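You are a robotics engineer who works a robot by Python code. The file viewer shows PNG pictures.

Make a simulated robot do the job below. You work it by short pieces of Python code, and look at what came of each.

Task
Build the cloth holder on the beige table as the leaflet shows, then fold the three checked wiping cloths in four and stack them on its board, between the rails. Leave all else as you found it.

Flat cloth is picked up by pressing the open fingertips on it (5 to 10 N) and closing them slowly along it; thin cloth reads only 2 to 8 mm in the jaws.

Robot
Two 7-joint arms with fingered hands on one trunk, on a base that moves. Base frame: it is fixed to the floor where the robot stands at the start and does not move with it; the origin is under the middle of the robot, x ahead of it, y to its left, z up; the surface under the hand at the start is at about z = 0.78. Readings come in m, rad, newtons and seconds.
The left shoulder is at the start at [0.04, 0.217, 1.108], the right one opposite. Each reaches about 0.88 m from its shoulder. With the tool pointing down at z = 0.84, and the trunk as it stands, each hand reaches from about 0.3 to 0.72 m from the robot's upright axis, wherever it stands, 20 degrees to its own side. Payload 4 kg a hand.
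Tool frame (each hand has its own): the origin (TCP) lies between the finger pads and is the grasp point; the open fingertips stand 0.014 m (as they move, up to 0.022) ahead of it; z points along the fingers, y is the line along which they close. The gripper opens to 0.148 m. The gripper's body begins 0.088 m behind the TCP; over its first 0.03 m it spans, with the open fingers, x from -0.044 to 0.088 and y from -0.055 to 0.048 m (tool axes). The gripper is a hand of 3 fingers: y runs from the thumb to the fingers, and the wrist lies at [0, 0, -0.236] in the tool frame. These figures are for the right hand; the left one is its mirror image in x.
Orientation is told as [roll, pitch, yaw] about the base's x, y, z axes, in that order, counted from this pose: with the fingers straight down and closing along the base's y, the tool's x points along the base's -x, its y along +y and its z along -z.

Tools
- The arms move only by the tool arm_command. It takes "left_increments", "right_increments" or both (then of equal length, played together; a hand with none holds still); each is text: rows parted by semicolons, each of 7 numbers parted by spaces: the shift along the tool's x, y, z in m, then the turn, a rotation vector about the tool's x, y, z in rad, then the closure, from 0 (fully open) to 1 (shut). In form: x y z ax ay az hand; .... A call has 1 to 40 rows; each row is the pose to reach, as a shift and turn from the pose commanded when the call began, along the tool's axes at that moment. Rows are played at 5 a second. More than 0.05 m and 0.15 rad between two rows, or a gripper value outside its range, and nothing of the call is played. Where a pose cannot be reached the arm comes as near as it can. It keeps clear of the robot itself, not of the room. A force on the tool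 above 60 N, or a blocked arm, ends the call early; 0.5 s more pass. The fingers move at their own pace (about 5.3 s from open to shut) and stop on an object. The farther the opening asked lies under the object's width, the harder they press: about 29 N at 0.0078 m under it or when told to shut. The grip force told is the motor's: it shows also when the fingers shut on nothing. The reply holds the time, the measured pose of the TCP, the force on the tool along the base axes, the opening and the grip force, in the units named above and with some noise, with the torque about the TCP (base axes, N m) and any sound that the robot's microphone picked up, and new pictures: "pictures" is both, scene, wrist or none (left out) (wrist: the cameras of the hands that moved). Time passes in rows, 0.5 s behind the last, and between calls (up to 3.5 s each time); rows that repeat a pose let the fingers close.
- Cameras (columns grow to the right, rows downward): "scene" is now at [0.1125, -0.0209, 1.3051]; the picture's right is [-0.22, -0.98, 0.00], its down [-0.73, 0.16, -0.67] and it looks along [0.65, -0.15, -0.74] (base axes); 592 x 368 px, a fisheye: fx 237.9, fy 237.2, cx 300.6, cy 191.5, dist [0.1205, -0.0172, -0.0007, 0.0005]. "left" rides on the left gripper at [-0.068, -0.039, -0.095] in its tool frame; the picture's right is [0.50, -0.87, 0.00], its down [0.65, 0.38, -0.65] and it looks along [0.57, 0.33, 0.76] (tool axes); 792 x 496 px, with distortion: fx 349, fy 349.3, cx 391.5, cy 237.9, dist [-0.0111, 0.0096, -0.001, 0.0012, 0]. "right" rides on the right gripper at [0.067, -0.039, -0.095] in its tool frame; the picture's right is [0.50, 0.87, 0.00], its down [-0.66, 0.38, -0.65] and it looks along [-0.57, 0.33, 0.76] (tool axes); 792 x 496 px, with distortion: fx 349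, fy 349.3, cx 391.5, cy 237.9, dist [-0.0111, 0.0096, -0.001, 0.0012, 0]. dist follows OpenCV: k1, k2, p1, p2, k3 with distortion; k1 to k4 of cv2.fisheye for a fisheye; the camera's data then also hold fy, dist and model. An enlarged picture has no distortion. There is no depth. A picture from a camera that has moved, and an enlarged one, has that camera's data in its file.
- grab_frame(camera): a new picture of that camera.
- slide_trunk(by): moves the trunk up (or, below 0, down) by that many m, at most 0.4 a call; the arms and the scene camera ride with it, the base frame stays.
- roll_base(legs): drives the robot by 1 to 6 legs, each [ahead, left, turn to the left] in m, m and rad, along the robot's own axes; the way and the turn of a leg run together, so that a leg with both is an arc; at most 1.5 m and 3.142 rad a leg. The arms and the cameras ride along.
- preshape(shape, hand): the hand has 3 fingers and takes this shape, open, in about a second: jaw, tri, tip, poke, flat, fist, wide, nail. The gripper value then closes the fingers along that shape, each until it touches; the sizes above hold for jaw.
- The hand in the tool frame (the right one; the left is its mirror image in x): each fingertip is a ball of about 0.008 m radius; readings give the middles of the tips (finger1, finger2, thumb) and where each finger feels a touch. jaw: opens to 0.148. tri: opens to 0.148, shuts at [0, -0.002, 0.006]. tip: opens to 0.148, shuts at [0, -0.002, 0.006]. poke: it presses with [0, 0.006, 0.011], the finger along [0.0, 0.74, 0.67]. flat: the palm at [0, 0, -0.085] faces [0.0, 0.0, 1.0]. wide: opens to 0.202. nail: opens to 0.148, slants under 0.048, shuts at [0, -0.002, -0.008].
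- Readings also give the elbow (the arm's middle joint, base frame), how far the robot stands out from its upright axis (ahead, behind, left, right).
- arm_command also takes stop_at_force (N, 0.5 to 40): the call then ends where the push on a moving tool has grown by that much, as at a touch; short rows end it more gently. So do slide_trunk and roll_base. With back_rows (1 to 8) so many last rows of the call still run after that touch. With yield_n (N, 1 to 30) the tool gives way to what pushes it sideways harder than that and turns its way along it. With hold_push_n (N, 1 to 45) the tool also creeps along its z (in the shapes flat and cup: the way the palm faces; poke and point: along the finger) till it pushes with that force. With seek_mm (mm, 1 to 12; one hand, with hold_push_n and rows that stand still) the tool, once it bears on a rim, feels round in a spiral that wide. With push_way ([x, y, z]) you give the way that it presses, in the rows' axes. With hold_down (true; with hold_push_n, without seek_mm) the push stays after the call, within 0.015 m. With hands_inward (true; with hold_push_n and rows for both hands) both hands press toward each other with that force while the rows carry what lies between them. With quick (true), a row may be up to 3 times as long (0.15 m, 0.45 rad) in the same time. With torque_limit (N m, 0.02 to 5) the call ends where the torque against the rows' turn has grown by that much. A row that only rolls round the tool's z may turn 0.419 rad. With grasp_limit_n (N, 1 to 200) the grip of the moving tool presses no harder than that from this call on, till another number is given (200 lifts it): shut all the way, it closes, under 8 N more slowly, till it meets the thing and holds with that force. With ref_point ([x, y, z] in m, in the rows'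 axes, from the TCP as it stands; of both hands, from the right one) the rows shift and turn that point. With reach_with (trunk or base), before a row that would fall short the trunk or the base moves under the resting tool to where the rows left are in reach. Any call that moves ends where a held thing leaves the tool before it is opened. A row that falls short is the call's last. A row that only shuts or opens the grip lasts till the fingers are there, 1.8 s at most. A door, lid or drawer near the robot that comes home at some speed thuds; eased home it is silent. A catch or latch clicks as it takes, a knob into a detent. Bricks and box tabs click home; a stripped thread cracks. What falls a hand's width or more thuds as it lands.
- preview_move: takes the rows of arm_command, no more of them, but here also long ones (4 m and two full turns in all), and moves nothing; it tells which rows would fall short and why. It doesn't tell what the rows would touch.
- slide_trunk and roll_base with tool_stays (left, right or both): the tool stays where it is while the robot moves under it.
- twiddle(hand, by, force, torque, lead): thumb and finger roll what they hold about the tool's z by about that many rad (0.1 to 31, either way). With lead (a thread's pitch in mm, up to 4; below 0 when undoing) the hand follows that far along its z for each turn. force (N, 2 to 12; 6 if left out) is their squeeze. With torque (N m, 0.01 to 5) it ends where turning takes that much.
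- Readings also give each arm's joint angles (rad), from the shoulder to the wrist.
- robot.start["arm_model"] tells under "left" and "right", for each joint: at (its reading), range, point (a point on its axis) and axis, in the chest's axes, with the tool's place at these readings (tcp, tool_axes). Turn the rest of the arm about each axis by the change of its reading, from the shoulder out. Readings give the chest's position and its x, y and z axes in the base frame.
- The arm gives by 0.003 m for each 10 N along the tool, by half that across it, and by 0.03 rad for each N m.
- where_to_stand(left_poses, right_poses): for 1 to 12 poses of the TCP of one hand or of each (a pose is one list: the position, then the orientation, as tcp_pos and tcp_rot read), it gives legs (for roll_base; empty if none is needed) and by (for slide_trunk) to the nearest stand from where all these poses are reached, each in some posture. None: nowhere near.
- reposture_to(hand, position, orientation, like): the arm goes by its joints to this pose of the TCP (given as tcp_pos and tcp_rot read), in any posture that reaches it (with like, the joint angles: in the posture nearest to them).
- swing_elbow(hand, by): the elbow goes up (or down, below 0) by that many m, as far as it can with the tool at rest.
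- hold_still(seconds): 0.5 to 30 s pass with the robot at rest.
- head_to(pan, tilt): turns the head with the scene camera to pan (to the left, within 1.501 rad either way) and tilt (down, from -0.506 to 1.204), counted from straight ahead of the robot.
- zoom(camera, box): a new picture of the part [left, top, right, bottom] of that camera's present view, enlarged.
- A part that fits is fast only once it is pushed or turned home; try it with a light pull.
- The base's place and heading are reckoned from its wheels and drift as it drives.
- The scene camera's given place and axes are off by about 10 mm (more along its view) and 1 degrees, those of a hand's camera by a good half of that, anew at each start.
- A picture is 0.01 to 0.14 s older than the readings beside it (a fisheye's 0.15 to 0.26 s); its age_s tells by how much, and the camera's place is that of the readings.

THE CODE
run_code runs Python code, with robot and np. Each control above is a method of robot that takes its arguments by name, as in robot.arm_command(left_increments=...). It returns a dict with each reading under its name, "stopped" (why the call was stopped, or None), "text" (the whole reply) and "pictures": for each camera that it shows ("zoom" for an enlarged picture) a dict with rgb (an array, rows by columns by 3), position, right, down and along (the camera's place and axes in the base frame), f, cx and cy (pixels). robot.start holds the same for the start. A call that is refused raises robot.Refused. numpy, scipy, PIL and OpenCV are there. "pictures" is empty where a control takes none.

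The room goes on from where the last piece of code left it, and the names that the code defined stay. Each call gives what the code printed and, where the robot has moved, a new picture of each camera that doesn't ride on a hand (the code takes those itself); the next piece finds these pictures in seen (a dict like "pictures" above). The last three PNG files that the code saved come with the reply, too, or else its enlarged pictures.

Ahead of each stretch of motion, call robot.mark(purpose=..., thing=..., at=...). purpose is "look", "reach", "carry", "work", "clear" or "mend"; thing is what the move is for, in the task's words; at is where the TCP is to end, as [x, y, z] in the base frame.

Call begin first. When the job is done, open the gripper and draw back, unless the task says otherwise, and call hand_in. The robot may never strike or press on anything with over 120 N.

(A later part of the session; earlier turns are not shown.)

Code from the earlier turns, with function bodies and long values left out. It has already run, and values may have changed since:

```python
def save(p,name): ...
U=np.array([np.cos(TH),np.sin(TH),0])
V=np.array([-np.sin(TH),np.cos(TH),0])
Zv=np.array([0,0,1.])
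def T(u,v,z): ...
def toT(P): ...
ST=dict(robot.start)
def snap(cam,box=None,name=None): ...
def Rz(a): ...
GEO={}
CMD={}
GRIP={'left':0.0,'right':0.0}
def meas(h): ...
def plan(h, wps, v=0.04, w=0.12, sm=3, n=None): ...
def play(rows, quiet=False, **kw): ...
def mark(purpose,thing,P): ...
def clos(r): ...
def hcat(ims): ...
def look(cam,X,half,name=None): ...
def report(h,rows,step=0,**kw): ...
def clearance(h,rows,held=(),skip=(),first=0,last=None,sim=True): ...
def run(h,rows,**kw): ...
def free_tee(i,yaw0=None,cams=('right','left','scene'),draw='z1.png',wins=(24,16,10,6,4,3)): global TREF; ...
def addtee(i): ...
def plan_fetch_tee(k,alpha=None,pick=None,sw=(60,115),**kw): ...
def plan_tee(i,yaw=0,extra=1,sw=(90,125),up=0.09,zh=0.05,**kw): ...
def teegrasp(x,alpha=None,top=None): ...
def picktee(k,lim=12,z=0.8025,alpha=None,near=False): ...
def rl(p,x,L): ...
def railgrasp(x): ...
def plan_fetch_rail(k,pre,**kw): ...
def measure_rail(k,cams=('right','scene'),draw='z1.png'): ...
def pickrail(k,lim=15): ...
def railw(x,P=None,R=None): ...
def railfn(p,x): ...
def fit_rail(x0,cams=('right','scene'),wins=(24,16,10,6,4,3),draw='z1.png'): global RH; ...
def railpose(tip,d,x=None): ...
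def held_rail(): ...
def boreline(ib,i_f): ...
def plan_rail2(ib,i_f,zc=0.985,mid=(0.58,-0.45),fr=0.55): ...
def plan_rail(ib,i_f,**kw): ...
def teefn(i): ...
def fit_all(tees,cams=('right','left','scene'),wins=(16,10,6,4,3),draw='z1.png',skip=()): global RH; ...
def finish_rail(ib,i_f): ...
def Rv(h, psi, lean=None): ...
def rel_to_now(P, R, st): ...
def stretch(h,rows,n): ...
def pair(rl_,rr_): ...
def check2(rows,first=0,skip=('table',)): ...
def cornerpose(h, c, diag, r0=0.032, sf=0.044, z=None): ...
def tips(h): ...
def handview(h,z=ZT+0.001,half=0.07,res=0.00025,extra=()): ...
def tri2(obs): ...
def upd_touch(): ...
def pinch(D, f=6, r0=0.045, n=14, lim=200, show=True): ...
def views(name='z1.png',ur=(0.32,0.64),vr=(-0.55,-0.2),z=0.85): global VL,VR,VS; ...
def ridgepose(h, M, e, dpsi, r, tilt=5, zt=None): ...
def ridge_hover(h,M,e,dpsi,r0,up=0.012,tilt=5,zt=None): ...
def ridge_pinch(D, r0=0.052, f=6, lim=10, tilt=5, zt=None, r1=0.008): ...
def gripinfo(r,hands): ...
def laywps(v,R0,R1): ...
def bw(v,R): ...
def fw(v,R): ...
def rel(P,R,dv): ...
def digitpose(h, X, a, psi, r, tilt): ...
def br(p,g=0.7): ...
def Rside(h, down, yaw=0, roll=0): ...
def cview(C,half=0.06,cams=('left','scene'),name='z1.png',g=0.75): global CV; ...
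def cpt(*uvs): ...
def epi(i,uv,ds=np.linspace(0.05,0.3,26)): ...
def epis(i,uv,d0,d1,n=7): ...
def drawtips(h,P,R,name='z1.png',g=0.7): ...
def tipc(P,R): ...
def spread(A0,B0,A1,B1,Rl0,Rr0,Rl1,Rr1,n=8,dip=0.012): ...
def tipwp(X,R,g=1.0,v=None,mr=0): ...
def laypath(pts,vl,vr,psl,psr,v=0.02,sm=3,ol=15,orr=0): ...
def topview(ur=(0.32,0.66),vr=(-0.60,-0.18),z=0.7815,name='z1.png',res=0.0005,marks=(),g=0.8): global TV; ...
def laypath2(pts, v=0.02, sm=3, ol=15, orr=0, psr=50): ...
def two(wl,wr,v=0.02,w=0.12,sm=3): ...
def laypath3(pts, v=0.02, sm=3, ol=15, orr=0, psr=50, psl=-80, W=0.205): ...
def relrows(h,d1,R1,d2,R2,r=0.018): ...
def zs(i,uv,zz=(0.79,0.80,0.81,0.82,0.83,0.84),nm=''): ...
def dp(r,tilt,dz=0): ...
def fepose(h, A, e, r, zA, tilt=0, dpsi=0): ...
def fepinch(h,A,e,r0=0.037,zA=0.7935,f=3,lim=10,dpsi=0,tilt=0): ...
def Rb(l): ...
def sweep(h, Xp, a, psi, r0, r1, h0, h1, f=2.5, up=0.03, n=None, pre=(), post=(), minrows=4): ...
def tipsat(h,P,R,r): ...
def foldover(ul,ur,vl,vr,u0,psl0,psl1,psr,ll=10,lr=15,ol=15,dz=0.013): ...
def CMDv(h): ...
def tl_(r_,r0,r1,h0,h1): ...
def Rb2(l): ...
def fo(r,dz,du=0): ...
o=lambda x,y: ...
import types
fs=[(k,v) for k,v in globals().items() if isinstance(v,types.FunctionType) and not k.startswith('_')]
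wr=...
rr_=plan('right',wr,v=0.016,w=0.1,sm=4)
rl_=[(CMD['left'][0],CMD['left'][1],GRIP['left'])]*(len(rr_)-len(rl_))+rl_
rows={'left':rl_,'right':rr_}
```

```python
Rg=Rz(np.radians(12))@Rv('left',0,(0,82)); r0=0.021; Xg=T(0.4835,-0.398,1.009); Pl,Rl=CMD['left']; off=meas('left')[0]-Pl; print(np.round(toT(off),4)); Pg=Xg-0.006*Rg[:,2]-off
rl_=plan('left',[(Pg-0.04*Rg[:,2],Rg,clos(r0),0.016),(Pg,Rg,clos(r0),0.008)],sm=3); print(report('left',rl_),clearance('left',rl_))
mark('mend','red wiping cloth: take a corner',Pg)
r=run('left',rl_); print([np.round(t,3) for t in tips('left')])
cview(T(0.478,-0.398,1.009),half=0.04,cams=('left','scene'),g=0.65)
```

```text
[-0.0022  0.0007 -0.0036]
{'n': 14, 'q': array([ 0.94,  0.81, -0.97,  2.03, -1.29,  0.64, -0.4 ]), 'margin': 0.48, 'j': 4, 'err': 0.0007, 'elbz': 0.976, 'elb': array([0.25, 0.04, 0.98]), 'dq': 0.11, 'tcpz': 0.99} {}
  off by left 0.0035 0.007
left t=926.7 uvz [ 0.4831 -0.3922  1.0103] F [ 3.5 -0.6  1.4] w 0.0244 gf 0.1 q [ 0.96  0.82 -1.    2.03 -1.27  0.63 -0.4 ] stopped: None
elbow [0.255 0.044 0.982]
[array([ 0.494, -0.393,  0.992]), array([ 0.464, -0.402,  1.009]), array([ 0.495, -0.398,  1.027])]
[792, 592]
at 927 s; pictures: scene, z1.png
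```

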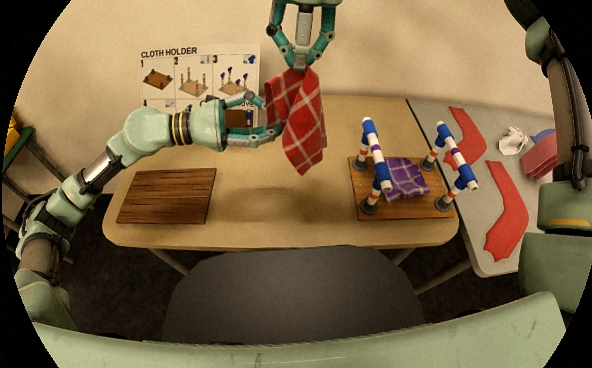

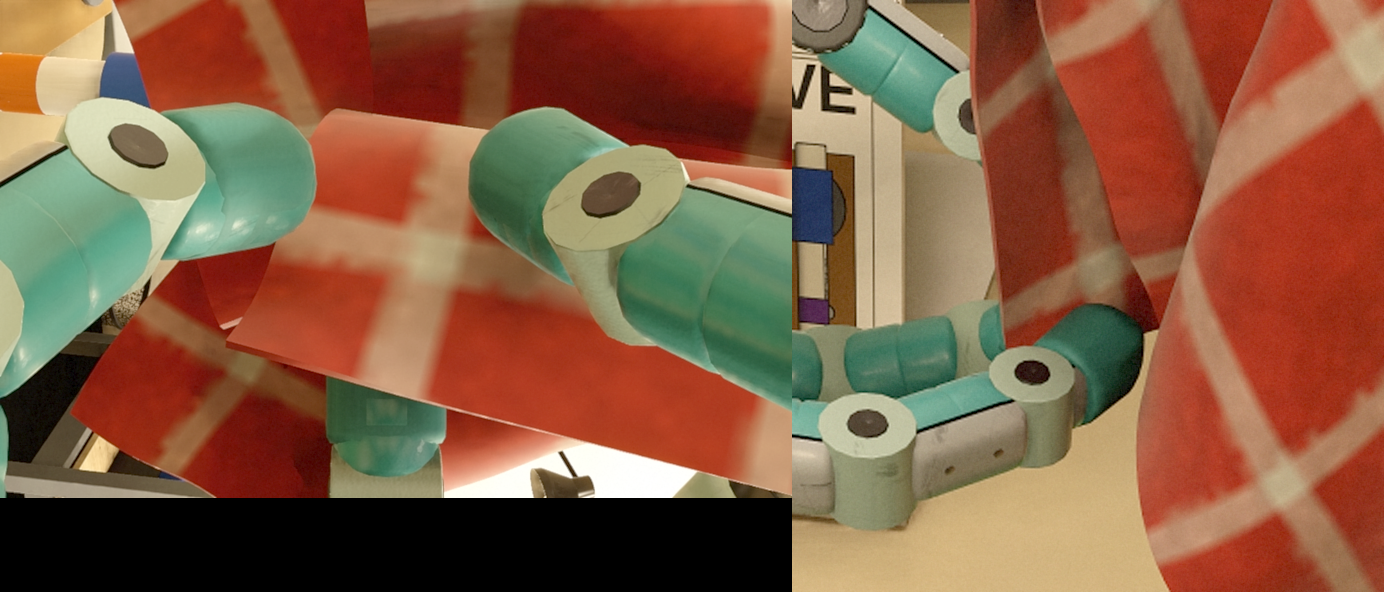

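```python
rs=np.linspace(r0,0.008,7)[1:]
rows_=[(Pg+(r0-x)/(r0-0.008)*(-0.003*U+0.001*V+0.003*Zv),Rg,min(clos(x),1)) for x in rs]; rows_+=[rows_[-1]]*2
r=play({'left':rows_},grasp_limit_n=10); gripinfo(r,['left'])
cview(T(0.478,-0.398,1.012),half=0.04,cams=('left','scene'),g=0.65)
```

```text
off by left 0.0038 0.007
left t=929.7 uvz [ 0.4799 -0.3925  1.0131] F [ 4.  -0.8  1.9] w 0.0083 gf 10.5 q [ 0.96  0.83 -1.    2.05 -1.28  0.62 -0.38] stopped: None
left [[-0.0072, 0.002, 0.0025], [0.0077, 0.0046, 0.0035], [-0.0002, -0.0078, 0.0048]] gaps f1-f2 0.0152 f1-th 0.0123 f2-th 0.0148 None
[792, 592]
at 930 s; pictures: scene, z1.png
```

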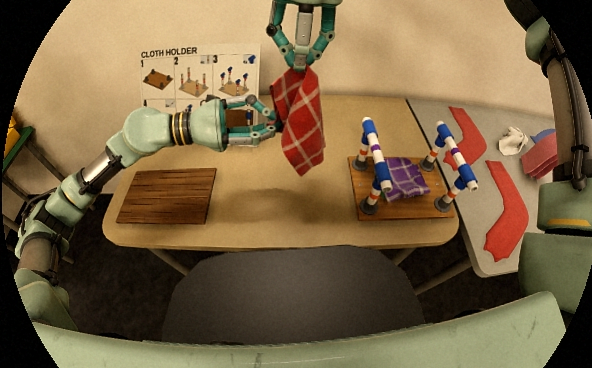

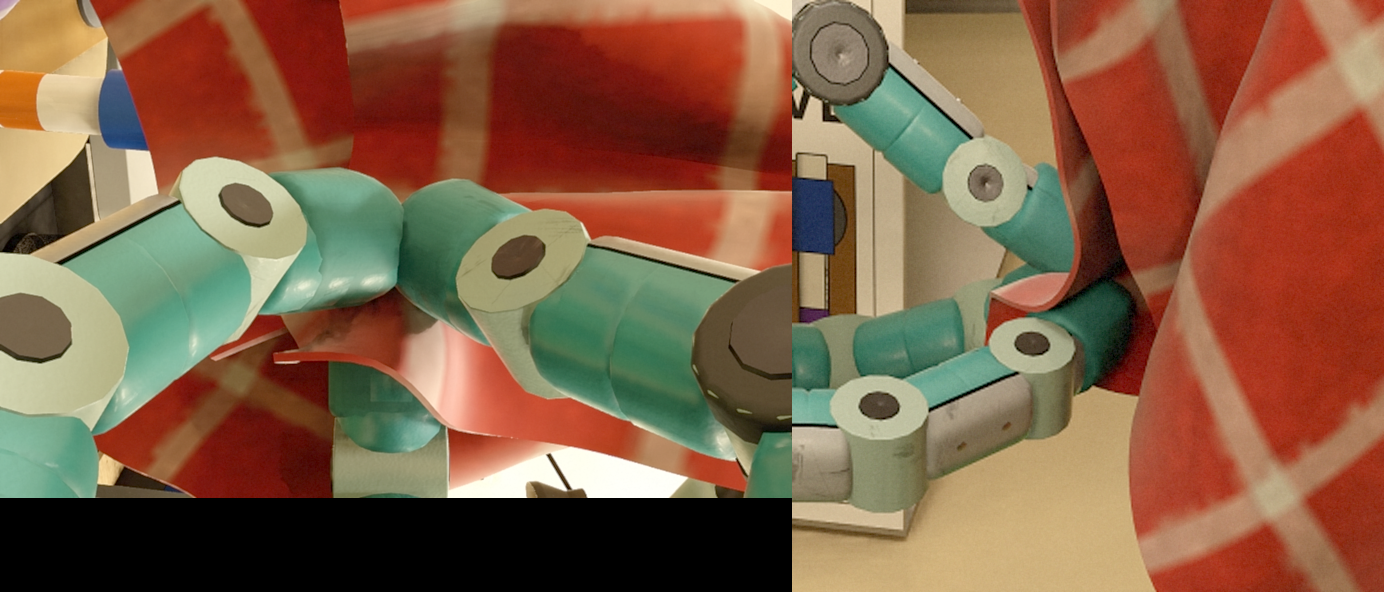

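```python
Pl,Rl=CMD['left']; Pr,Rr=CMD['right']
A0,B0=tipc(Pl,Rl),tipc(Pr,Rr); print(np.linalg.norm(A0-B0))
RlE=Rv('left',0,(-4,20)); RrE=Rv('right',0,(0,-78))
A1,B1=T(0.475,-0.315,1.215),T(0.475,-0.385,1.115)
rows=spread(A0,B0,A1,B1,Rl,Rr,RlE,RrE,n=8,dip=0.008); ok=check2(rows)
print([round(float(np.linalg.norm(tipc(*a[:2])-tipc(*b[:2]))),3) for a,b in zip(rows['left'],rows['right'])])
Rr2=Rv('right',0,(0,-82))
tail=[(Pq,Rq,g) for Pq,Rq,g in [tipwp(T(0.475,-0.42,1.09),Rr2,clos(0.021))[:3],tipwp(T(0.475,-0.43,1.02),Rr2,clos(0.021))[:3],tipwp(T(0.475,-0.35,1.0),Rr2,clos(0.021))[:3]]]
print(report('right',rows['right']+tail),clearance('right',rows['right']+tail))
```

```text
0.1211072970879361
hands (0.08, 2, 'dip', 'tip')
left {'n': 21, 'q': array([ 2.17,  0.55, -1.47,  1.49, -1.61,  2.04, -0.68]), 'margin': 0.46, 'j': 4, 'err': 0.0008, 'elbz': 0.985, 'elb': array([ 0.3 , -0.04,  1.31]), 'dq': 0.09, 'tcpz': 1.017}
     {}
right {'n': 21, 'q': array([ 1.22,  0.69, -0.91,  2.01, -1.46,  0.9 , -0.09]), 'margin': 0.51, 'j': 4, 'err': 0.0008, 'elbz': 1.038, 'elb': array([ 0.37, -0.85,  1.04]), 'dq': 0.07, 'tcpz': 1.116}
     {'tee1': (0.04, 20, 'arm0.0'), 'railR': (0.04, 20, 'arm0.0')}
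every row is in reach
left fingertips at the last pose, as now bent (base frame): [[0.535, -0.193, 1.213], [0.522, -0.203, 1.213], [0.536, -0.205, 1.216]]
right fingertips at the last pose, as now bent (base frame): [[0.557, -0.273, 1.108], [0.542, -0.275, 1.116], [0.555, -0.269, 1.123]]
[0.121, 0.119, 0.117, 0.115, 0.114, 0.114, 0.113, 0.113, 0.113, 0.113, 0.113, 0.113, 0.113, 0.114, 0.114, 0.115, 0.116, 0.118, 0.12, 0.122, 0.122]
{'n': 24, 'q': array([ 0.93,  0.62, -0.96,  1.97, -1.49,  0.73, -0.31]), 'margin': 0.49, 'j': 4, 'err': 0.0027, 'elbz': 0.951, 'elb': array([ 0.34, -0.82,  0.95]), 'dq': 0.21, 'tcpz': 1.001} {'railR': (-0.02, 23, 'arm0.0'), 'tee1': (-0.01, 23, 'arm0.0'), 'other': (-0.003, 23, 'pip'), 'post1': (0.019, 23, 'arm0.0'), 'tee3': (0.029, 23, 'arm0.8'), 'railL': (0.034, 23, 'arm0.8'), 'post3': (0.053, 23, 'arm0.8')}
at 930 s; pictures: scene
```

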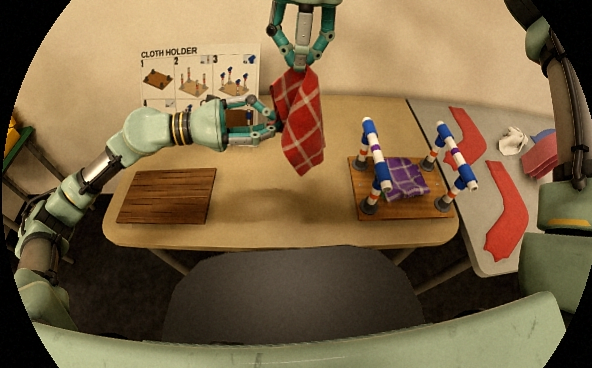

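```python
RlE=Rv('left',0,(-4,28)); RrE=Rv('right',0,(0,-66))
A1,B1=T(0.475,-0.31,1.285),T(0.475,-0.378,1.185)
rows=spread(A0,B0,A1,B1,Rl,Rr,RlE,RrE,n=9,dip=0.008); ok=check2(rows)
Rr2=Rv('right',0,(0,-68))
w_=[tipwp(T(0.475,-0.42,1.17),Rr2,clos(0.021)),tipwp(T(0.475,-0.43,1.10),Rr2,clos(0.021)),tipwp(T(0.475,-0.35,1.06),Rr2,clos(0.021))]
sv=CMD['right'],GRIP['right']; CMD['right']=rows['right'][-1][:2]; tail=plan('right',w_,v=0.02); CMD['right'],GRIP['right']=sv
print(report('right',rows['right']+tail,step=5),clearance('right',rows['right']+tail))
```

```text
hands (0.078, 19, 'tip', 'dip')
left {'n': 23, 'q': array([ 2.24,  0.53, -1.42,  1.28, -1.57,  2.13, -0.81]), 'margin': 0.46, 'j': 4, 'err': 0.0007, 'elbz': 0.985, 'elb': array([ 0.29, -0.04,  1.33]), 'dq': 0.08, 'tcpz': 1.017}
     {}
right {'n': 23, 'q': array([ 1.55,  0.61, -0.97,  1.87, -1.5 ,  1.18,  0.01]), 'margin': 0.64, 'j': 4, 'err': 0.0006, 'elbz': 1.133, 'elb': array([ 0.4 , -0.82,  1.13]), 'dq': 0.05, 'tcpz': 1.135}
     {}
every row is in reach
left fingertips at the last pose, as now bent (base frame): [[0.533, -0.188, 1.282], [0.52, -0.197, 1.283], [0.534, -0.2, 1.287]]
right fingertips at the last pose, as now bent (base frame): [[0.556, -0.267, 1.179], [0.541, -0.268, 1.186], [0.553, -0.261, 1.193]]
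0 [ 2.12  0.32 -1.58  1.53 -1.71  2.05 -0.4 ] tcp [ 0.475 -0.44   1.135] el [ 0.38 -0.72  1.31]
5 [ 2.04  0.46 -1.42  1.62 -1.65  1.91 -0.32] tcp [ 0.474 -0.446  1.152] el [ 0.38 -0.77  1.28]
10 [ 1.9   0.58 -1.26  1.71 -1.58  1.72 -0.22] tcp [ 0.473 -0.442  1.164] el [ 0.38 -0.81  1.24]
15 [ 1.74  0.63 -1.1   1.8  -1.52  1.48 -0.11] tcp [ 0.474 -0.422  1.174] el [ 0.39 -0.82  1.19]
20 [ 1.57  0.62 -0.98  1.87 -1.5   1.21 -0.01] tcp [ 0.475 -0.388  1.186] el [ 0.4  -0.82  1.14]
25 [ 1.49  0.68 -0.93  1.91 -1.46  1.18 -0.05] tcp [ 0.475 -0.41   1.178] el [ 0.38 -0.84  1.12]
30 [ 1.3   0.77 -0.94  2.   -1.47  1.08 -0.15] tcp [ 0.475 -0.428  1.101] el [ 0.36 -0.87  1.07]
35 [ 1.27  0.61 -1.05  1.99 -1.65  0.96  0.01] tcp [ 0.475 -0.357  1.063] el [ 0.39 -0.82  1.05]
36 [ 1.27  0.61 -1.05  1.99 -1.66  0.96  0.01] tcp [ 0.475 -0.356  1.062] el [ 0.39 -0.82  1.05]
{'n': 37, 'q': array([ 1.27,  0.61, -1.05,  1.99, -1.66,  0.96,  0.01]), 'margin': 0.51, 'j': 4, 'err': 0.0006, 'elbz': 1.045, 'elb': array([ 0.39, -0.82,  1.05]), 'dq': 0.05, 'tcpz': 1.062} {'other': (-0.01, 36, 'dip'), 'tee1': (0.04, 36, 'arm0.0'), 'railR': (0.042, 36, 'arm0.0')}
at 930 s; pictures: scene
```

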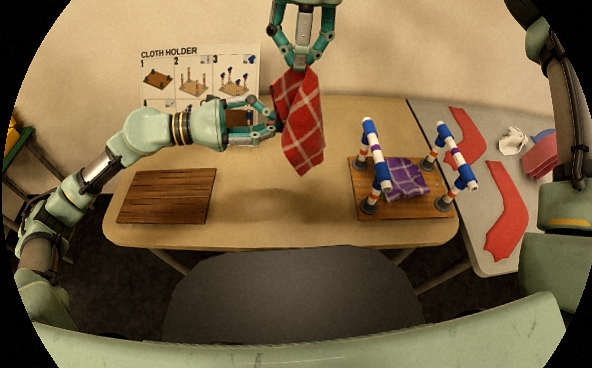

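```python
mark('mend','red wiping cloth: hang it from its corner',rows['left'][-1][0])
r=play(rows); gripinfo(r,['left','right']); print(np.round(toT(ST['right_elbow']),3))
pL=snap('left'); pR=snap('right'); save(hcat([br(pL,0.8),br(pR,0.8)]),'z1.png')
```

```text
off by left 0.0049 0.006
left t=936.1 uvz [ 0.4714 -0.3062  1.2867] F [ 1.2 -1.2 -0.5] w 0.0083 gf 10.5 q [ 2.23  0.54 -1.41  1.3  -1.58  2.14 -0.8 ] stopped: None
right t=936.1 uvz [ 0.4761 -0.3841  1.1869] F [-0.6  3.2  0.2] w 0.0165 gf 10.0 q [ 1.52  0.6  -0.93  1.88 -1.53  1.21  0.  ] stopped: None
left [[-0.0075, 0.0009, 0.0021], [0.0077, 0.0046, 0.0035], [-0.0002, -0.0078, 0.0048]] gaps f1-f2 0.0157 f1-th 0.0117 f2-th 0.0148 None
right [[0.0089, 0.0027, 0.0022], [-0.008, 0.0044, 0.0017], [0.0003, -0.01, 0.0021]] gaps f1-f2 0.0170 f1-th 0.0153 f2-th 0.0166 None
[ 0.399 -0.818  1.126]
at 936 s; pictures: scene, z1.png
```

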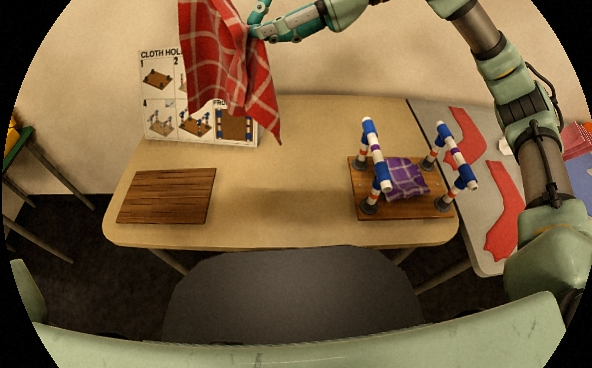

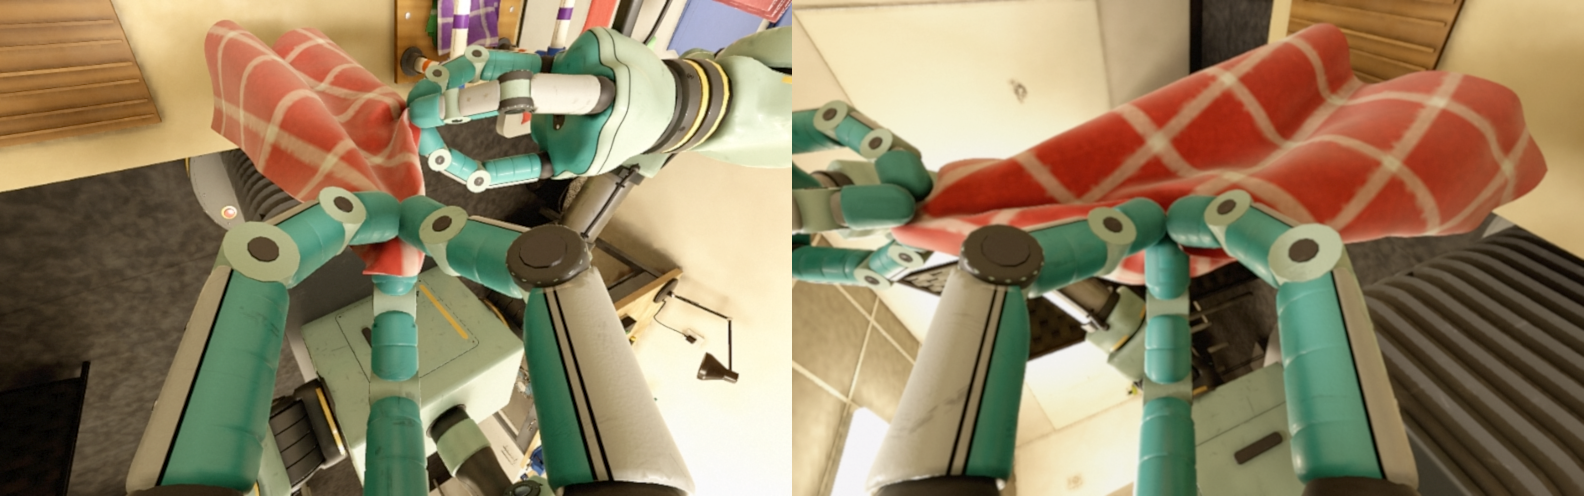

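```python
Pr,Rr=CMD['right']; GRIP['right']=clos(0.013)
rr_=plan('right',[(Pr-0.002*Rr[:,2],Rr,clos(0.02),0.02,3),tipwp(T(0.477,-0.42,1.185),Rr2,clos(0.023),0.012),tipwp(T(0.475,-0.445,1.11),Rr2,clos(0.021),0.016)],sm=2)
print(report('right',rr_),clearance('right',rr_))
r=run('right',rr_); gripinfo(r,['left'])
cview(T(0.47,-0.32,1.08),half=0.11,cams=('right','scene'),g=0.7)
```

```text
{'n': 14, 'q': array([ 1.28,  0.8 , -0.87,  1.99, -1.44,  1.15, -0.2 ]), 'margin': 0.52, 'j': 4, 'err': 0.0005, 'elbz': 1.063, 'elb': array([ 0.35, -0.88,  1.06]), 'dq': 0.04, 'tcpz': 1.112} {}
right t=943.5 uvz [ 0.4759 -0.4512  1.112 ] F [-0.4  3.6 -0.1] w 0.0271 gf 0.0 q [ 1.28  0.8  -0.87  1.99 -1.45  1.16 -0.19] stopped: None
elbow [ 0.352 -0.881  1.064]
left [[-0.0075, 0.0009, 0.0021], [0.0077, 0.0046, 0.0035], [-0.0002, -0.0078, 0.0048]] gaps f1-f2 0.0157 f1-th 0.0117 f2-th 0.0148 None
[792, 592]
at 944 s; pictures: scene, z1.png
```

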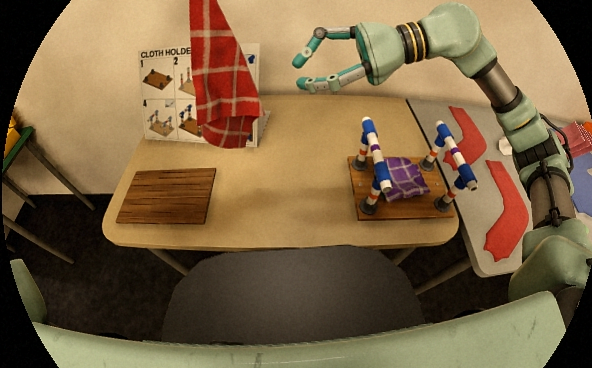

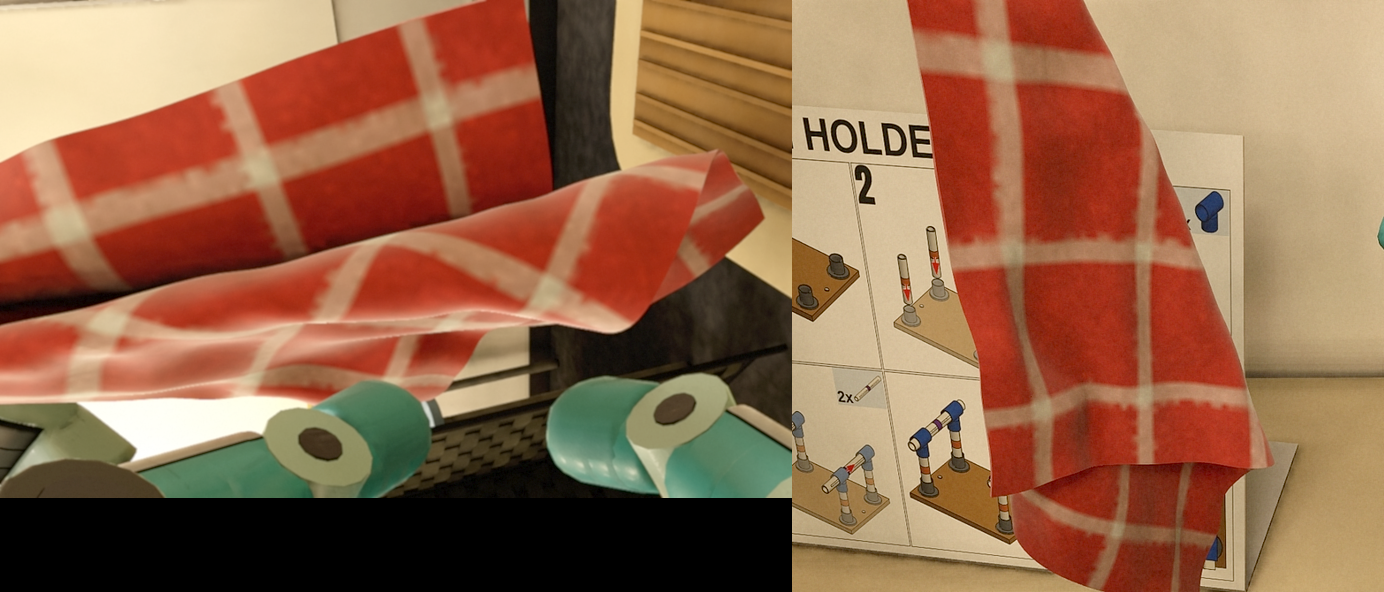

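```python
a=look('left',[T(u,v,z) for u in (0.40,0.58) for v in (-0.22,-0.40) for z in (0.95,1.12)],0); b=look('right',[T(u,v,z) for u in (0.42,0.60) for v in (-0.25,-0.36) for z in (0.95,1.2)],0)
CV=[a,b]; save(hcat([br(a,0.75),br(b,0.75)]),'z1.png'); print(a['rgb'].shape,b['rgb'].shape)
pL=snap('left'); pR=snap('right'); save(hcat([br(pL,0.8),br(pR,0.8)]),'z2.png')
```

```text
(498, 792, 3) (498, 792, 3)
at 947 s; pictures: z1.png, z2.png
```

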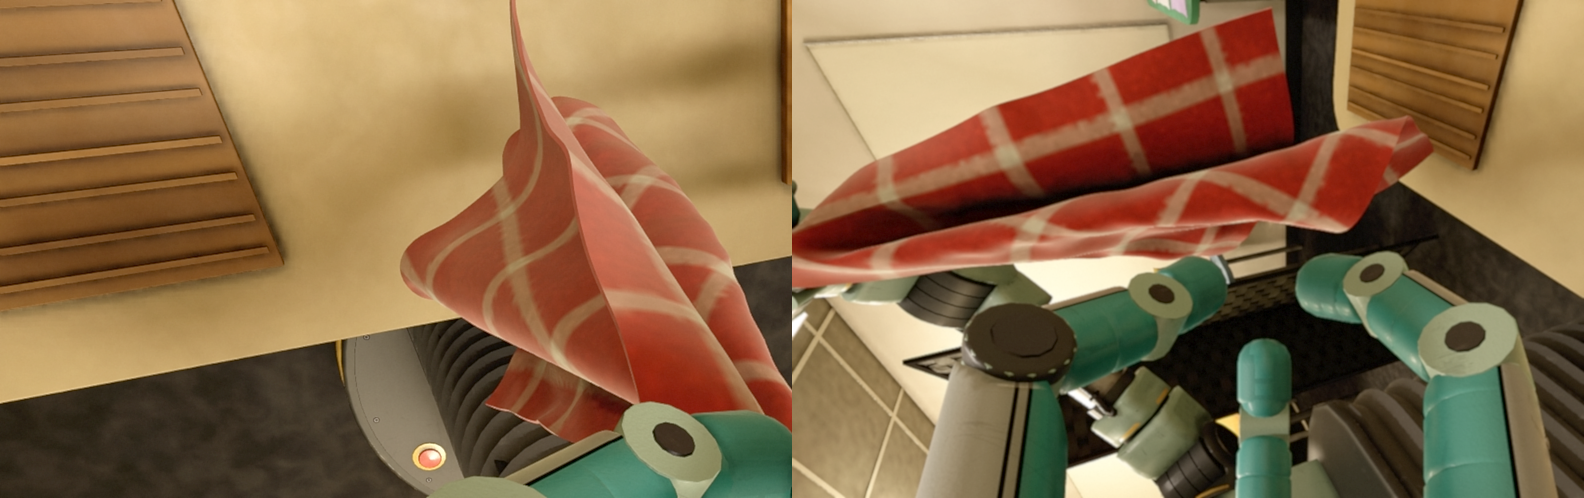

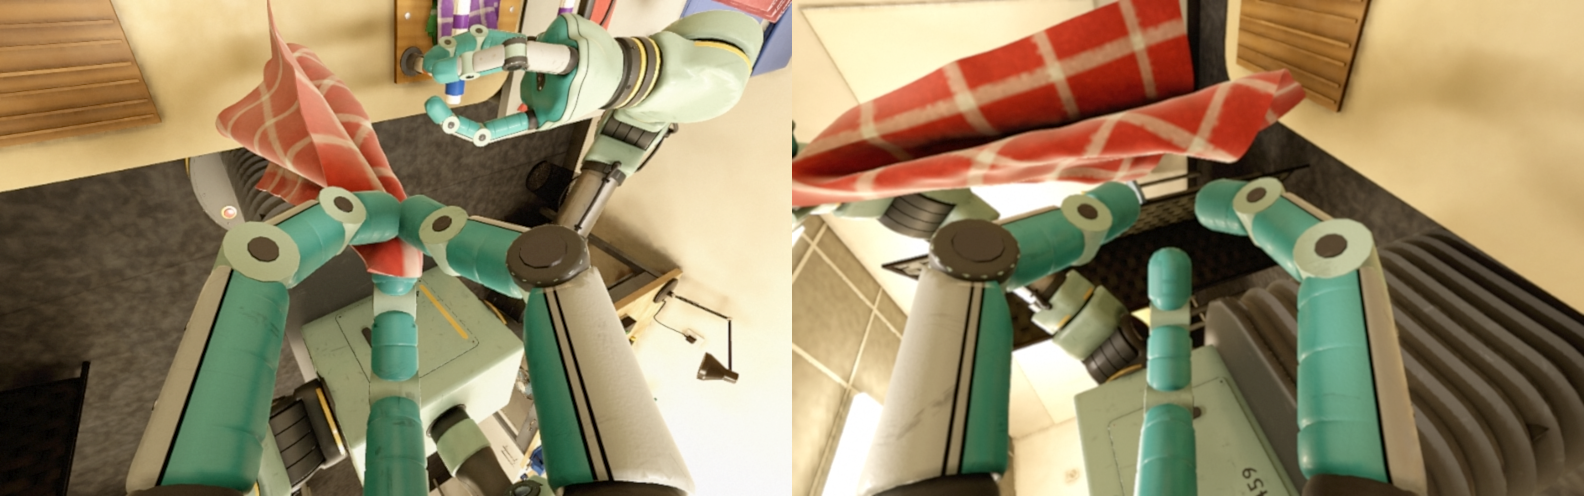

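```python
print('corner',cpt((514,0),(1272,10)),'stripe',cpt((572,160),(1098,70)))
wl=[tipwp(T(0.475,-0.31+0.005*t,1.285),Rv('left',-85*t,(-4-6*t,28-12*t)),1.0) for t in (0.33,0.66,1)]
rl_=plan('left',wl,w=0.1,sm=4); print(report('left',rl_),clearance('left',rl_))
mark('mend','red wiping cloth: turn its second corner to the right hand',rl_[-1][0])
r=run('left',rl_); gripinfo(r,['left'])
cview(T(0.47,-0.35,1.08),half=0.08,cams=('right','scene'),g=0.7)
save(br(snap('left',[200,0,600,250]),0.8),'z2.png')
```

```text
corner (array([ 0.5384, -0.3244,  1.0573]), array([0.0016, 0.0016])) stripe (array([ 0.5107, -0.3136,  1.1376]), array([0.0102, 0.0102]))
{'n': 20, 'q': array([ 2.36,  0.49, -1.54,  1.34, -1.68,  2.17, -2.32]), 'margin': 0.61, 'j': 1, 'err': 0.0009, 'elbz': 1.328, 'elb': array([ 0.27, -0.06,  1.36]), 'dq': 0.1, 'tcpz': 1.29} {}
  off by left 0.0052 0.006
left t=951.3 uvz [ 0.4708 -0.3024  1.2867] F [ 0.7 -0.3 -0.4] w 0.0083 gf 10.5 q [ 2.36  0.49 -1.55  1.34 -1.67  2.17 -2.32] stopped: None
elbow [ 0.271 -0.059  1.361]
left [[-0.0068, 0.0003, 0.0028], [0.0077, 0.0046, 0.0035], [-0.0002, -0.0078, 0.0048]] gaps f1-f2 0.0151 f1-th 0.0106 f2-th 0.0148 None
[792, 592]
at 953 s; pictures: scene, z1.png, z2.png
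```

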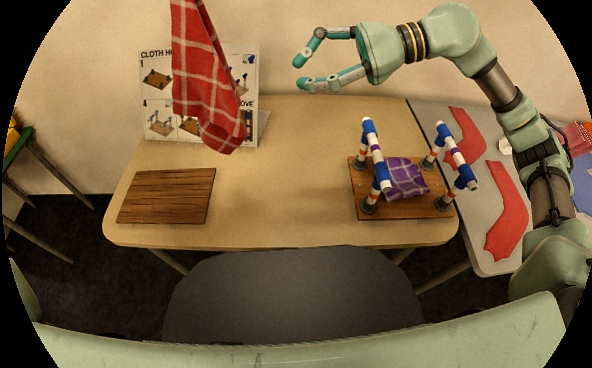

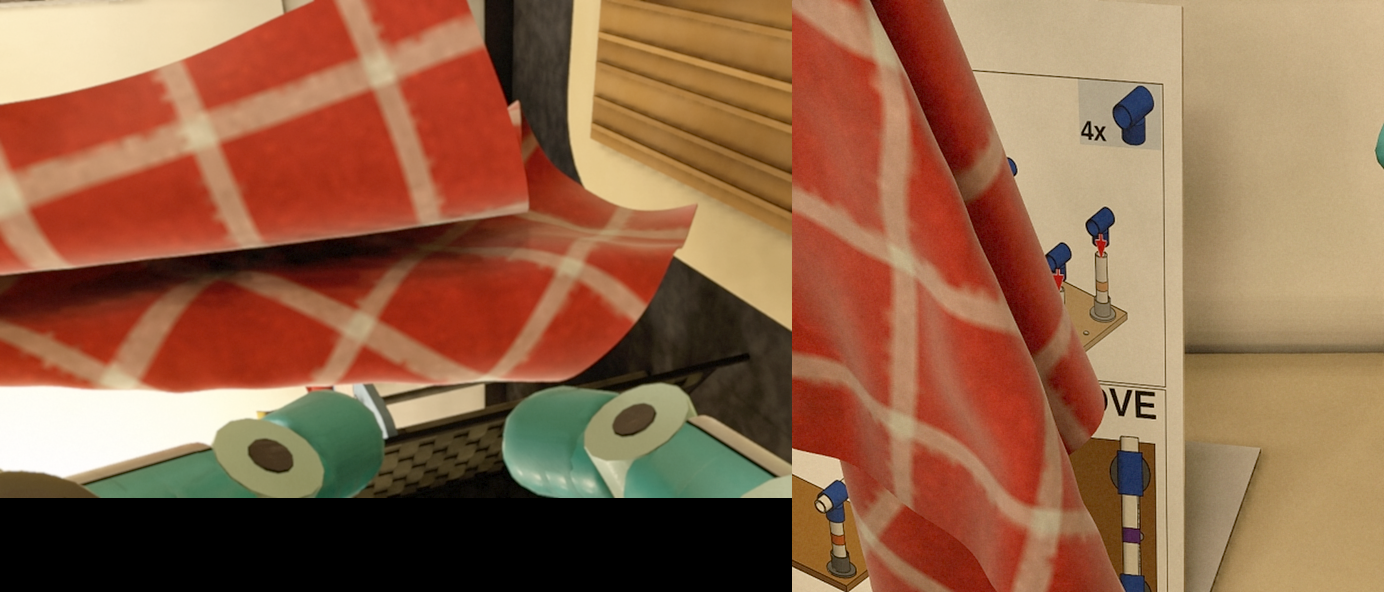

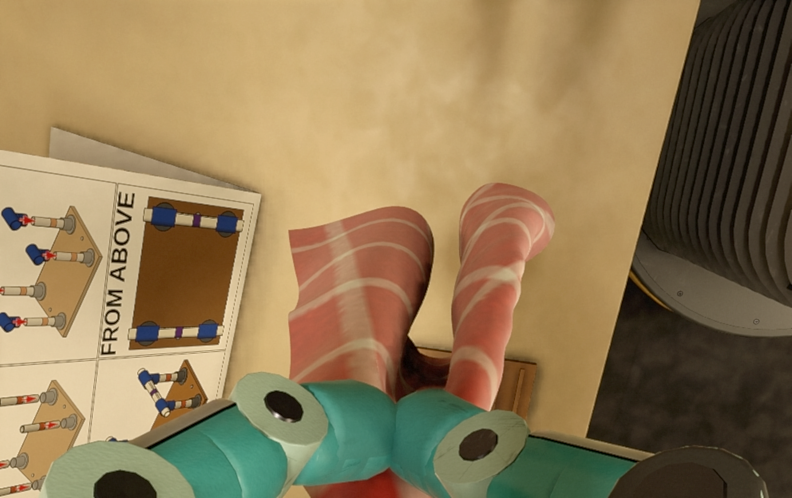

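```python
a=snap('left',[200,0,600,250]); b=look('right',[T(u,v,z) for u in (0.45,0.60) for v in (-0.28,-0.36) for z in (0.99,1.16)],0)
CV=[a,b]; save(hcat([br(a,0.8),br(b,0.8)]),'z1.png'); print(a['rgb'].shape,b['rgb'].shape)
save(br(look('scene',[T(u,v,z) for u in (0.42,0.55) for v in (-0.2,-0.38) for z in (0.95,1.2)],0),0.75),'z2.png')
```

```text
(498, 792, 3) (498, 792, 3)
at 953 s; pictures: z1.png, z2.png
```

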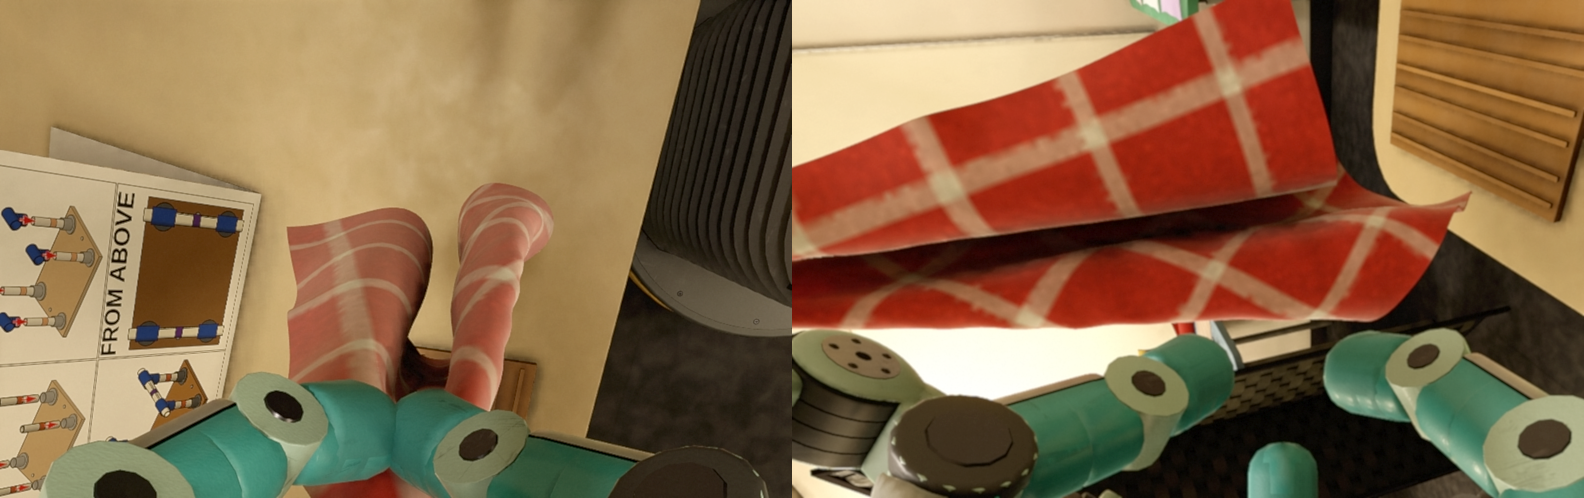

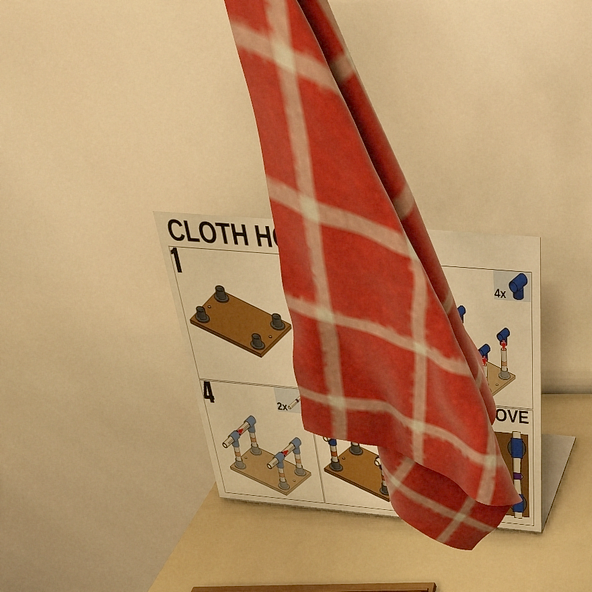

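```python
print('stripe bottom',cpt((338,218),(1303,50)))
print('cross1',cpt((343,238),(1228,82)))
print('edge s1',cpt((290,250),(1203,12)))
print('cross2',cpt((347,260),(1092,135)))
print('edge s2',cpt((297,282),(1066,73)))
print('cross3',cpt((352,285),(948,190)))
print('edge s3',cpt((290,312),(915,118)))
print('corner',cpt((288,227),(1289,-18)))
print('bend',cpt((425,222),(1337,165)))
print(ST['left_joint angles'],GEO['left']['lo'],GEO['left']['hi'])
```

```text
stripe bottom (array([ 0.529 , -0.3242,  1.0534]), array([0.0002, 0.0002]))
cross1 (array([ 0.5205, -0.3185,  1.0802]), array([0.0001, 0.0001]))
edge s1 (array([ 0.5419, -0.3107,  1.0853]), array([0.0016, 0.0016]))
cross2 (array([ 0.5085, -0.3165,  1.1304]), array([0.0009, 0.0009]))
edge s2 (array([ 0.5263, -0.3059,  1.1337]), array([0.0014, 0.0014]))
cross3 (array([ 0.497 , -0.3165,  1.1806]), array([0.0015, 0.0015]))
edge s3 (array([ 0.5164, -0.3051,  1.1835]), array([0.001, 0.001]))
corner (array([ 0.5502, -0.3174,  1.0564]), array([0.0023, 0.0023]))
bend (array([ 0.4885, -0.3266,  1.0396]), array([0.0013, 0.0013]))
[2.36, 0.49, -1.548, 1.337, -1.67, 2.171, -2.318] [-1.1519 -0.4014 -2.5656  0.0349 -2.8623 -2.8623 -3.002 ] [2.9671 2.5656 2.5656 2.5133 2.8623 2.8623 3.002 ]
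at 953 s; pictures: none, as the robot has not moved
```

```python
wl=[tipwp(T(0.475-0.08*t,-0.305+0.015*t,1.285),Rv('left',-85*(1-t),(-10+10*t,16+12*t)),1.0) for t in (0.33,0.66,1)]
rl_=plan('left',wl,w=0.1,sm=4)
def Rq(d,l=68): return Rz(np.radians(d-90))@Rv('right',0,(0,-l))
Xg=T(0.441,-0.298,1.076); Rg=Rq(152,66)
wr=[tipwp(T(0.505,-0.41,1.11),Rq(122),clos(0.022)),tipwp(Xg-0.065*Rg[:,2],Rg,clos(0.024))]
rr_=plan('right',wr,w=0.1,v=0.012,sm=4)
rows=pair(rl_,rr_); ok=check2(rows)
ext={'left':rows['left']+[rows['left'][-1]]*4,'right':rows['right']+[tipwp(Xg-d*Rg[:,2],Rg,clos(0.024))[:3] for d in (0.05,0.03,0.015,0)]}
check2(ext)
```

```text
hands (0.153, 15, 'tip', 'pip')
left {'n': 20, 'q': array([ 2.28,  0.68, -1.37,  1.53, -1.46,  2.16, -0.65]), 'margin': 0.61, 'j': 1, 'err': 0.001, 'elbz': 1.324, 'elb': array([0.26, 0.  , 1.32]), 'dq': 0.11, 'tcpz': 1.29}
     {}
right {'n': 20, 'q': array([ 1.75, -0.12, -1.85,  0.37, -1.41,  2.86, -2.52]), 'margin': 0.0, 'j': 6, 'err': 0.0119, 'elbz': 1.064, 'elb': array([ 0.42, -0.56,  1.18]), 'dq': 0.3, 'tcpz': 1.105}
     {}
right hand would fall short: row 17, 18, 19, 20 (row 17: joint 6 at its end (1 is at the shoulder); short by 0.005 m and 0.035 rad; no clear posture reaches the last pose from here; it does with the base 0.1 m ahead and 0.0 to the left; it does with the tool turned by [0.227, 0.07, -0.471] rad about the base axes; with reach_with the robot looks for a place from which the rows are in reach)
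left f
hands (0.14, 23, 'tip', 'pip')
left {'n': 24, 'q': array([ 2.28,  0.68, -1.37,  1.53, -1.46,  2.16, -0.65]), 'margin': 0.61, 'j': 1, 'err': 0.001, 'elbz': 1.324, 'elb': array([0.26, 0.  , 1.32]), 'dq': 0.11, 'tcpz': 1.29}
     {}
right {'n': 24, 'q': array([ 1.68, -0.01, -1.62,  0.8 , -1.1 ,  2.23, -1.89]), 'margin': 0.0, 'j': 6, 'err': 0.0119, 'elbz': 1.064, 'elb': array([ 0.43, -0.59,  1.16]), 'dq': 0.3, 'tcpz': 1.078}
     {}
right hand would fall short: row 17, 18, 19, 20, 21 (row 17: joint 6 at its end (1 is at the shoulder); short by 0.005 m and 0.035 rad; another posture of the arm reaches the last pose; with reach_with the robot looks for a place from which the rows are in reach)
left fingertips at the last pose, as now bent (base frame): [[0.451, -0.188, 1.282], [0.438, -0.196, 1.283], [0.452, -0.199, 1.286]]
rig
at 953 s; pictures: scene
```

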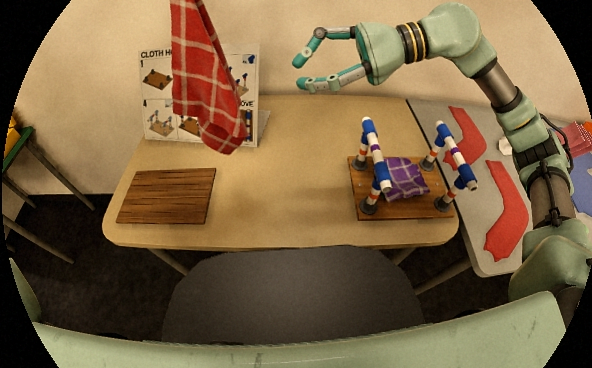

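```python
wl=[tipwp(T(0.475-0.115*t,-0.305-0.07*t**1.5,1.285),Rv('left',-85*(1-t),(-10+10*t,16+12*t)),1.0) for t in (0.33,0.66,1)]
rl_=plan('left',wl,w=0.1,sm=4)
Xg=T(0.406,-0.385,1.076); Rg=Rq(148,66)
wr=[tipwp(T(0.485,-0.455,1.11),Rq(120),clos(0.022)),tipwp(Xg-0.07*Rg[:,2]-0.006*V,Rg,clos(0.024))]
rr_=plan('right',wr,w=0.1,v=0.012,sm=4)
rows=pair(rl_,rr_); ok=check2(rows)
ext={'left':rows['left']+[rows['left'][-1]]*4,'right':rows['right']+[tipwp(Xg-d*Rg[:,2],Rg,clos(0.024))[:3] for d in (0.05,0.03,0.015,0)]}
ok=ok and check2(ext)
if ok:
    mark('mend','red wiping cloth: second corner',Xg)
    r=play(rows); gripinfo(r,['left']); print(np.round(toT(ST['right_elbow']),3))
    a=look('left',[T(u,v,z) for u in (0.32,0.48) for v in (-0.32,-0.44) for z in (1.03,1.12)],0); b=look('right',[T(u,v,z) for u in (0.35,0.46) for v in (-0.35,-0.42) for z in (1.02,1.16)],0)
    CV=[a,b]; save(hcat([br(a,0.75),br(b,0.75)]),'z1.png')
    save(br(look('scene',[T(u,v,z) for u in (0.33,0.47) for v in (-0.3,-0.47) for z in (0.97,1.16)],0),0.75),'z2.png')
```

```text
hands (0.158, 16, 'tip', 'pip')
left {'n': 20, 'q': array([ 2.26,  0.54, -1.25,  1.65, -1.38,  1.98, -0.31]), 'margin': 0.61, 'j': 1, 'err': 0.001, 'elbz': 1.338, 'elb': array([ 0.28, -0.04,  1.34]), 'dq': 0.13, 'tcpz': 1.29}
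     {}
right {'n': 20, 'q': array([ 1.59,  0.31, -1.28,  1.05, -1.42,  2.4 , -1.79]), 'margin': 0.46, 'j': 6, 'err': 0.0008, 'elbz': 1.063, 'elb': array([ 0.43, -0.71,  1.14]), 'dq': 0.12, 'tcpz': 1.107}
     {}
every row is in reach
left fingertips at the last pose, as now bent (base frame): [[0.436, -0.279, 1.282], [0.423, -0.287, 1.283], [0.437, -0.289, 1.286]]
right fingertips at the last pose, as now bent (base frame): [[0.555, -0.304, 1.088], [0.538, -0.331, 1.104], [0.541, -0.299, 1.12]]
hands (0.14, 23, 'tip', 'pip')
left {'n': 24, 'q': array([ 2.26,  0.54, -1.25,  1.65, -1.38,  1.98, -0.31]), 'margin': 0.61, 'j': 1, 'err': 0.001, 'elbz': 1.338, 'elb': array([ 0.28, -0.04,  1.34]), 'dq': 0.13, 'tcpz': 1.29}
     {}
right {'n': 24, 'q': array([ 1.44,  0.31, -1.15,  1.35, -1.33,  2.08, -1.42]), 'margin': 0.46, 'j': 6, 'err': 0.0009, 'elbz': 1.063, 'elb': array([ 0.43, -0.71,  1.09]), 'dq': 0.13, 'tcpz': 1.078}
     {}
every row is in reach
left fingertips at the last pose, as now bent (base frame): [[0.436, -0.279, 1.282], [0.423, -0.287, 1.283], [0.437, -0.289, 1.286]]
right fingertips at the last pose, as now bent (base frame): [[0.493, -0.277, 1.059], [0.476, -0.304, 1.076], [0.479, -0.272, 1.092]]
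  off by left 0.0047 0.008
left t=958.0 uvz [ 0.3577 -0.371   1.2864] F [ 1.5 -0.2  0.7] w 0.0083 gf 10.2 q [ 2.26  0.54 -1.25  1.65 -1.39  1.98 -0.31] stopped: None
right t=958.0 uvz [ 0.4661 -0.4281  1.1067] F [ 1.2  2.  -1.6] w 0.0323 gf 0.1 q [ 1.58  0.31 -1.27  1.05 -1.41  2.39 -1.79] stopped: None
left [[-0.0068, 0.0003, 0.0028], [0.0077, 0.0046, 0.0035], [-0.0002, -0.0078, 0.0048]] gaps f1-f2 0.0151 f1-th 0.0106 f2-th 0.0148 None
[ 0.433 -0.714  1.135]
at 958 s; pictures: scene, z1.png, z2.png
```

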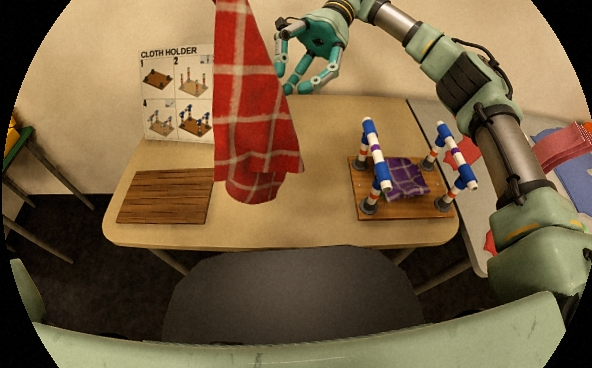

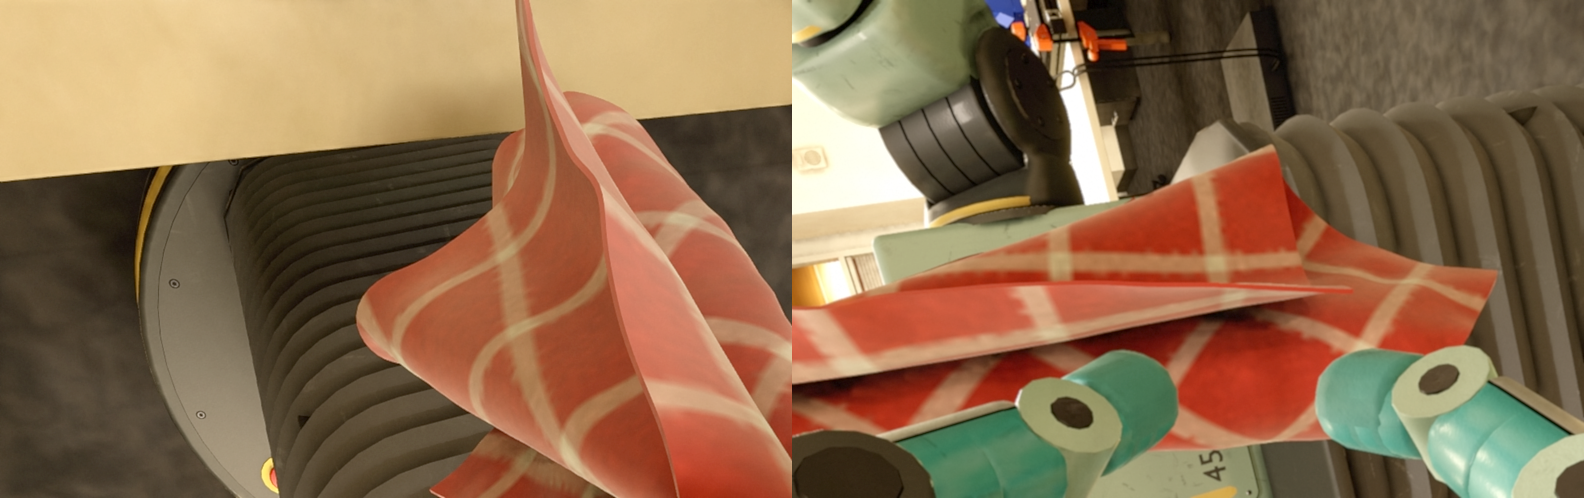

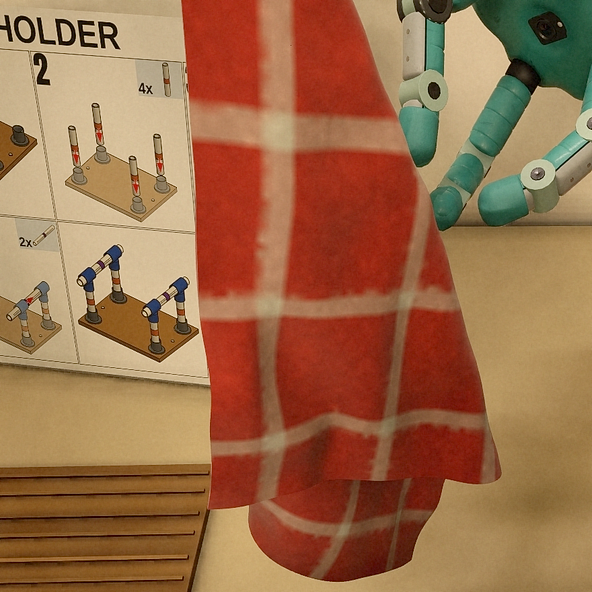

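```python
a=snap('left',[190,0,390,125]); b=snap('right',[250,60,520,230]); CV=[a,b]; save(hcat([br(a,0.75),br(b,0.75)]),'z1.png')
```

```text
at 958 s; pictures: z1.png
```

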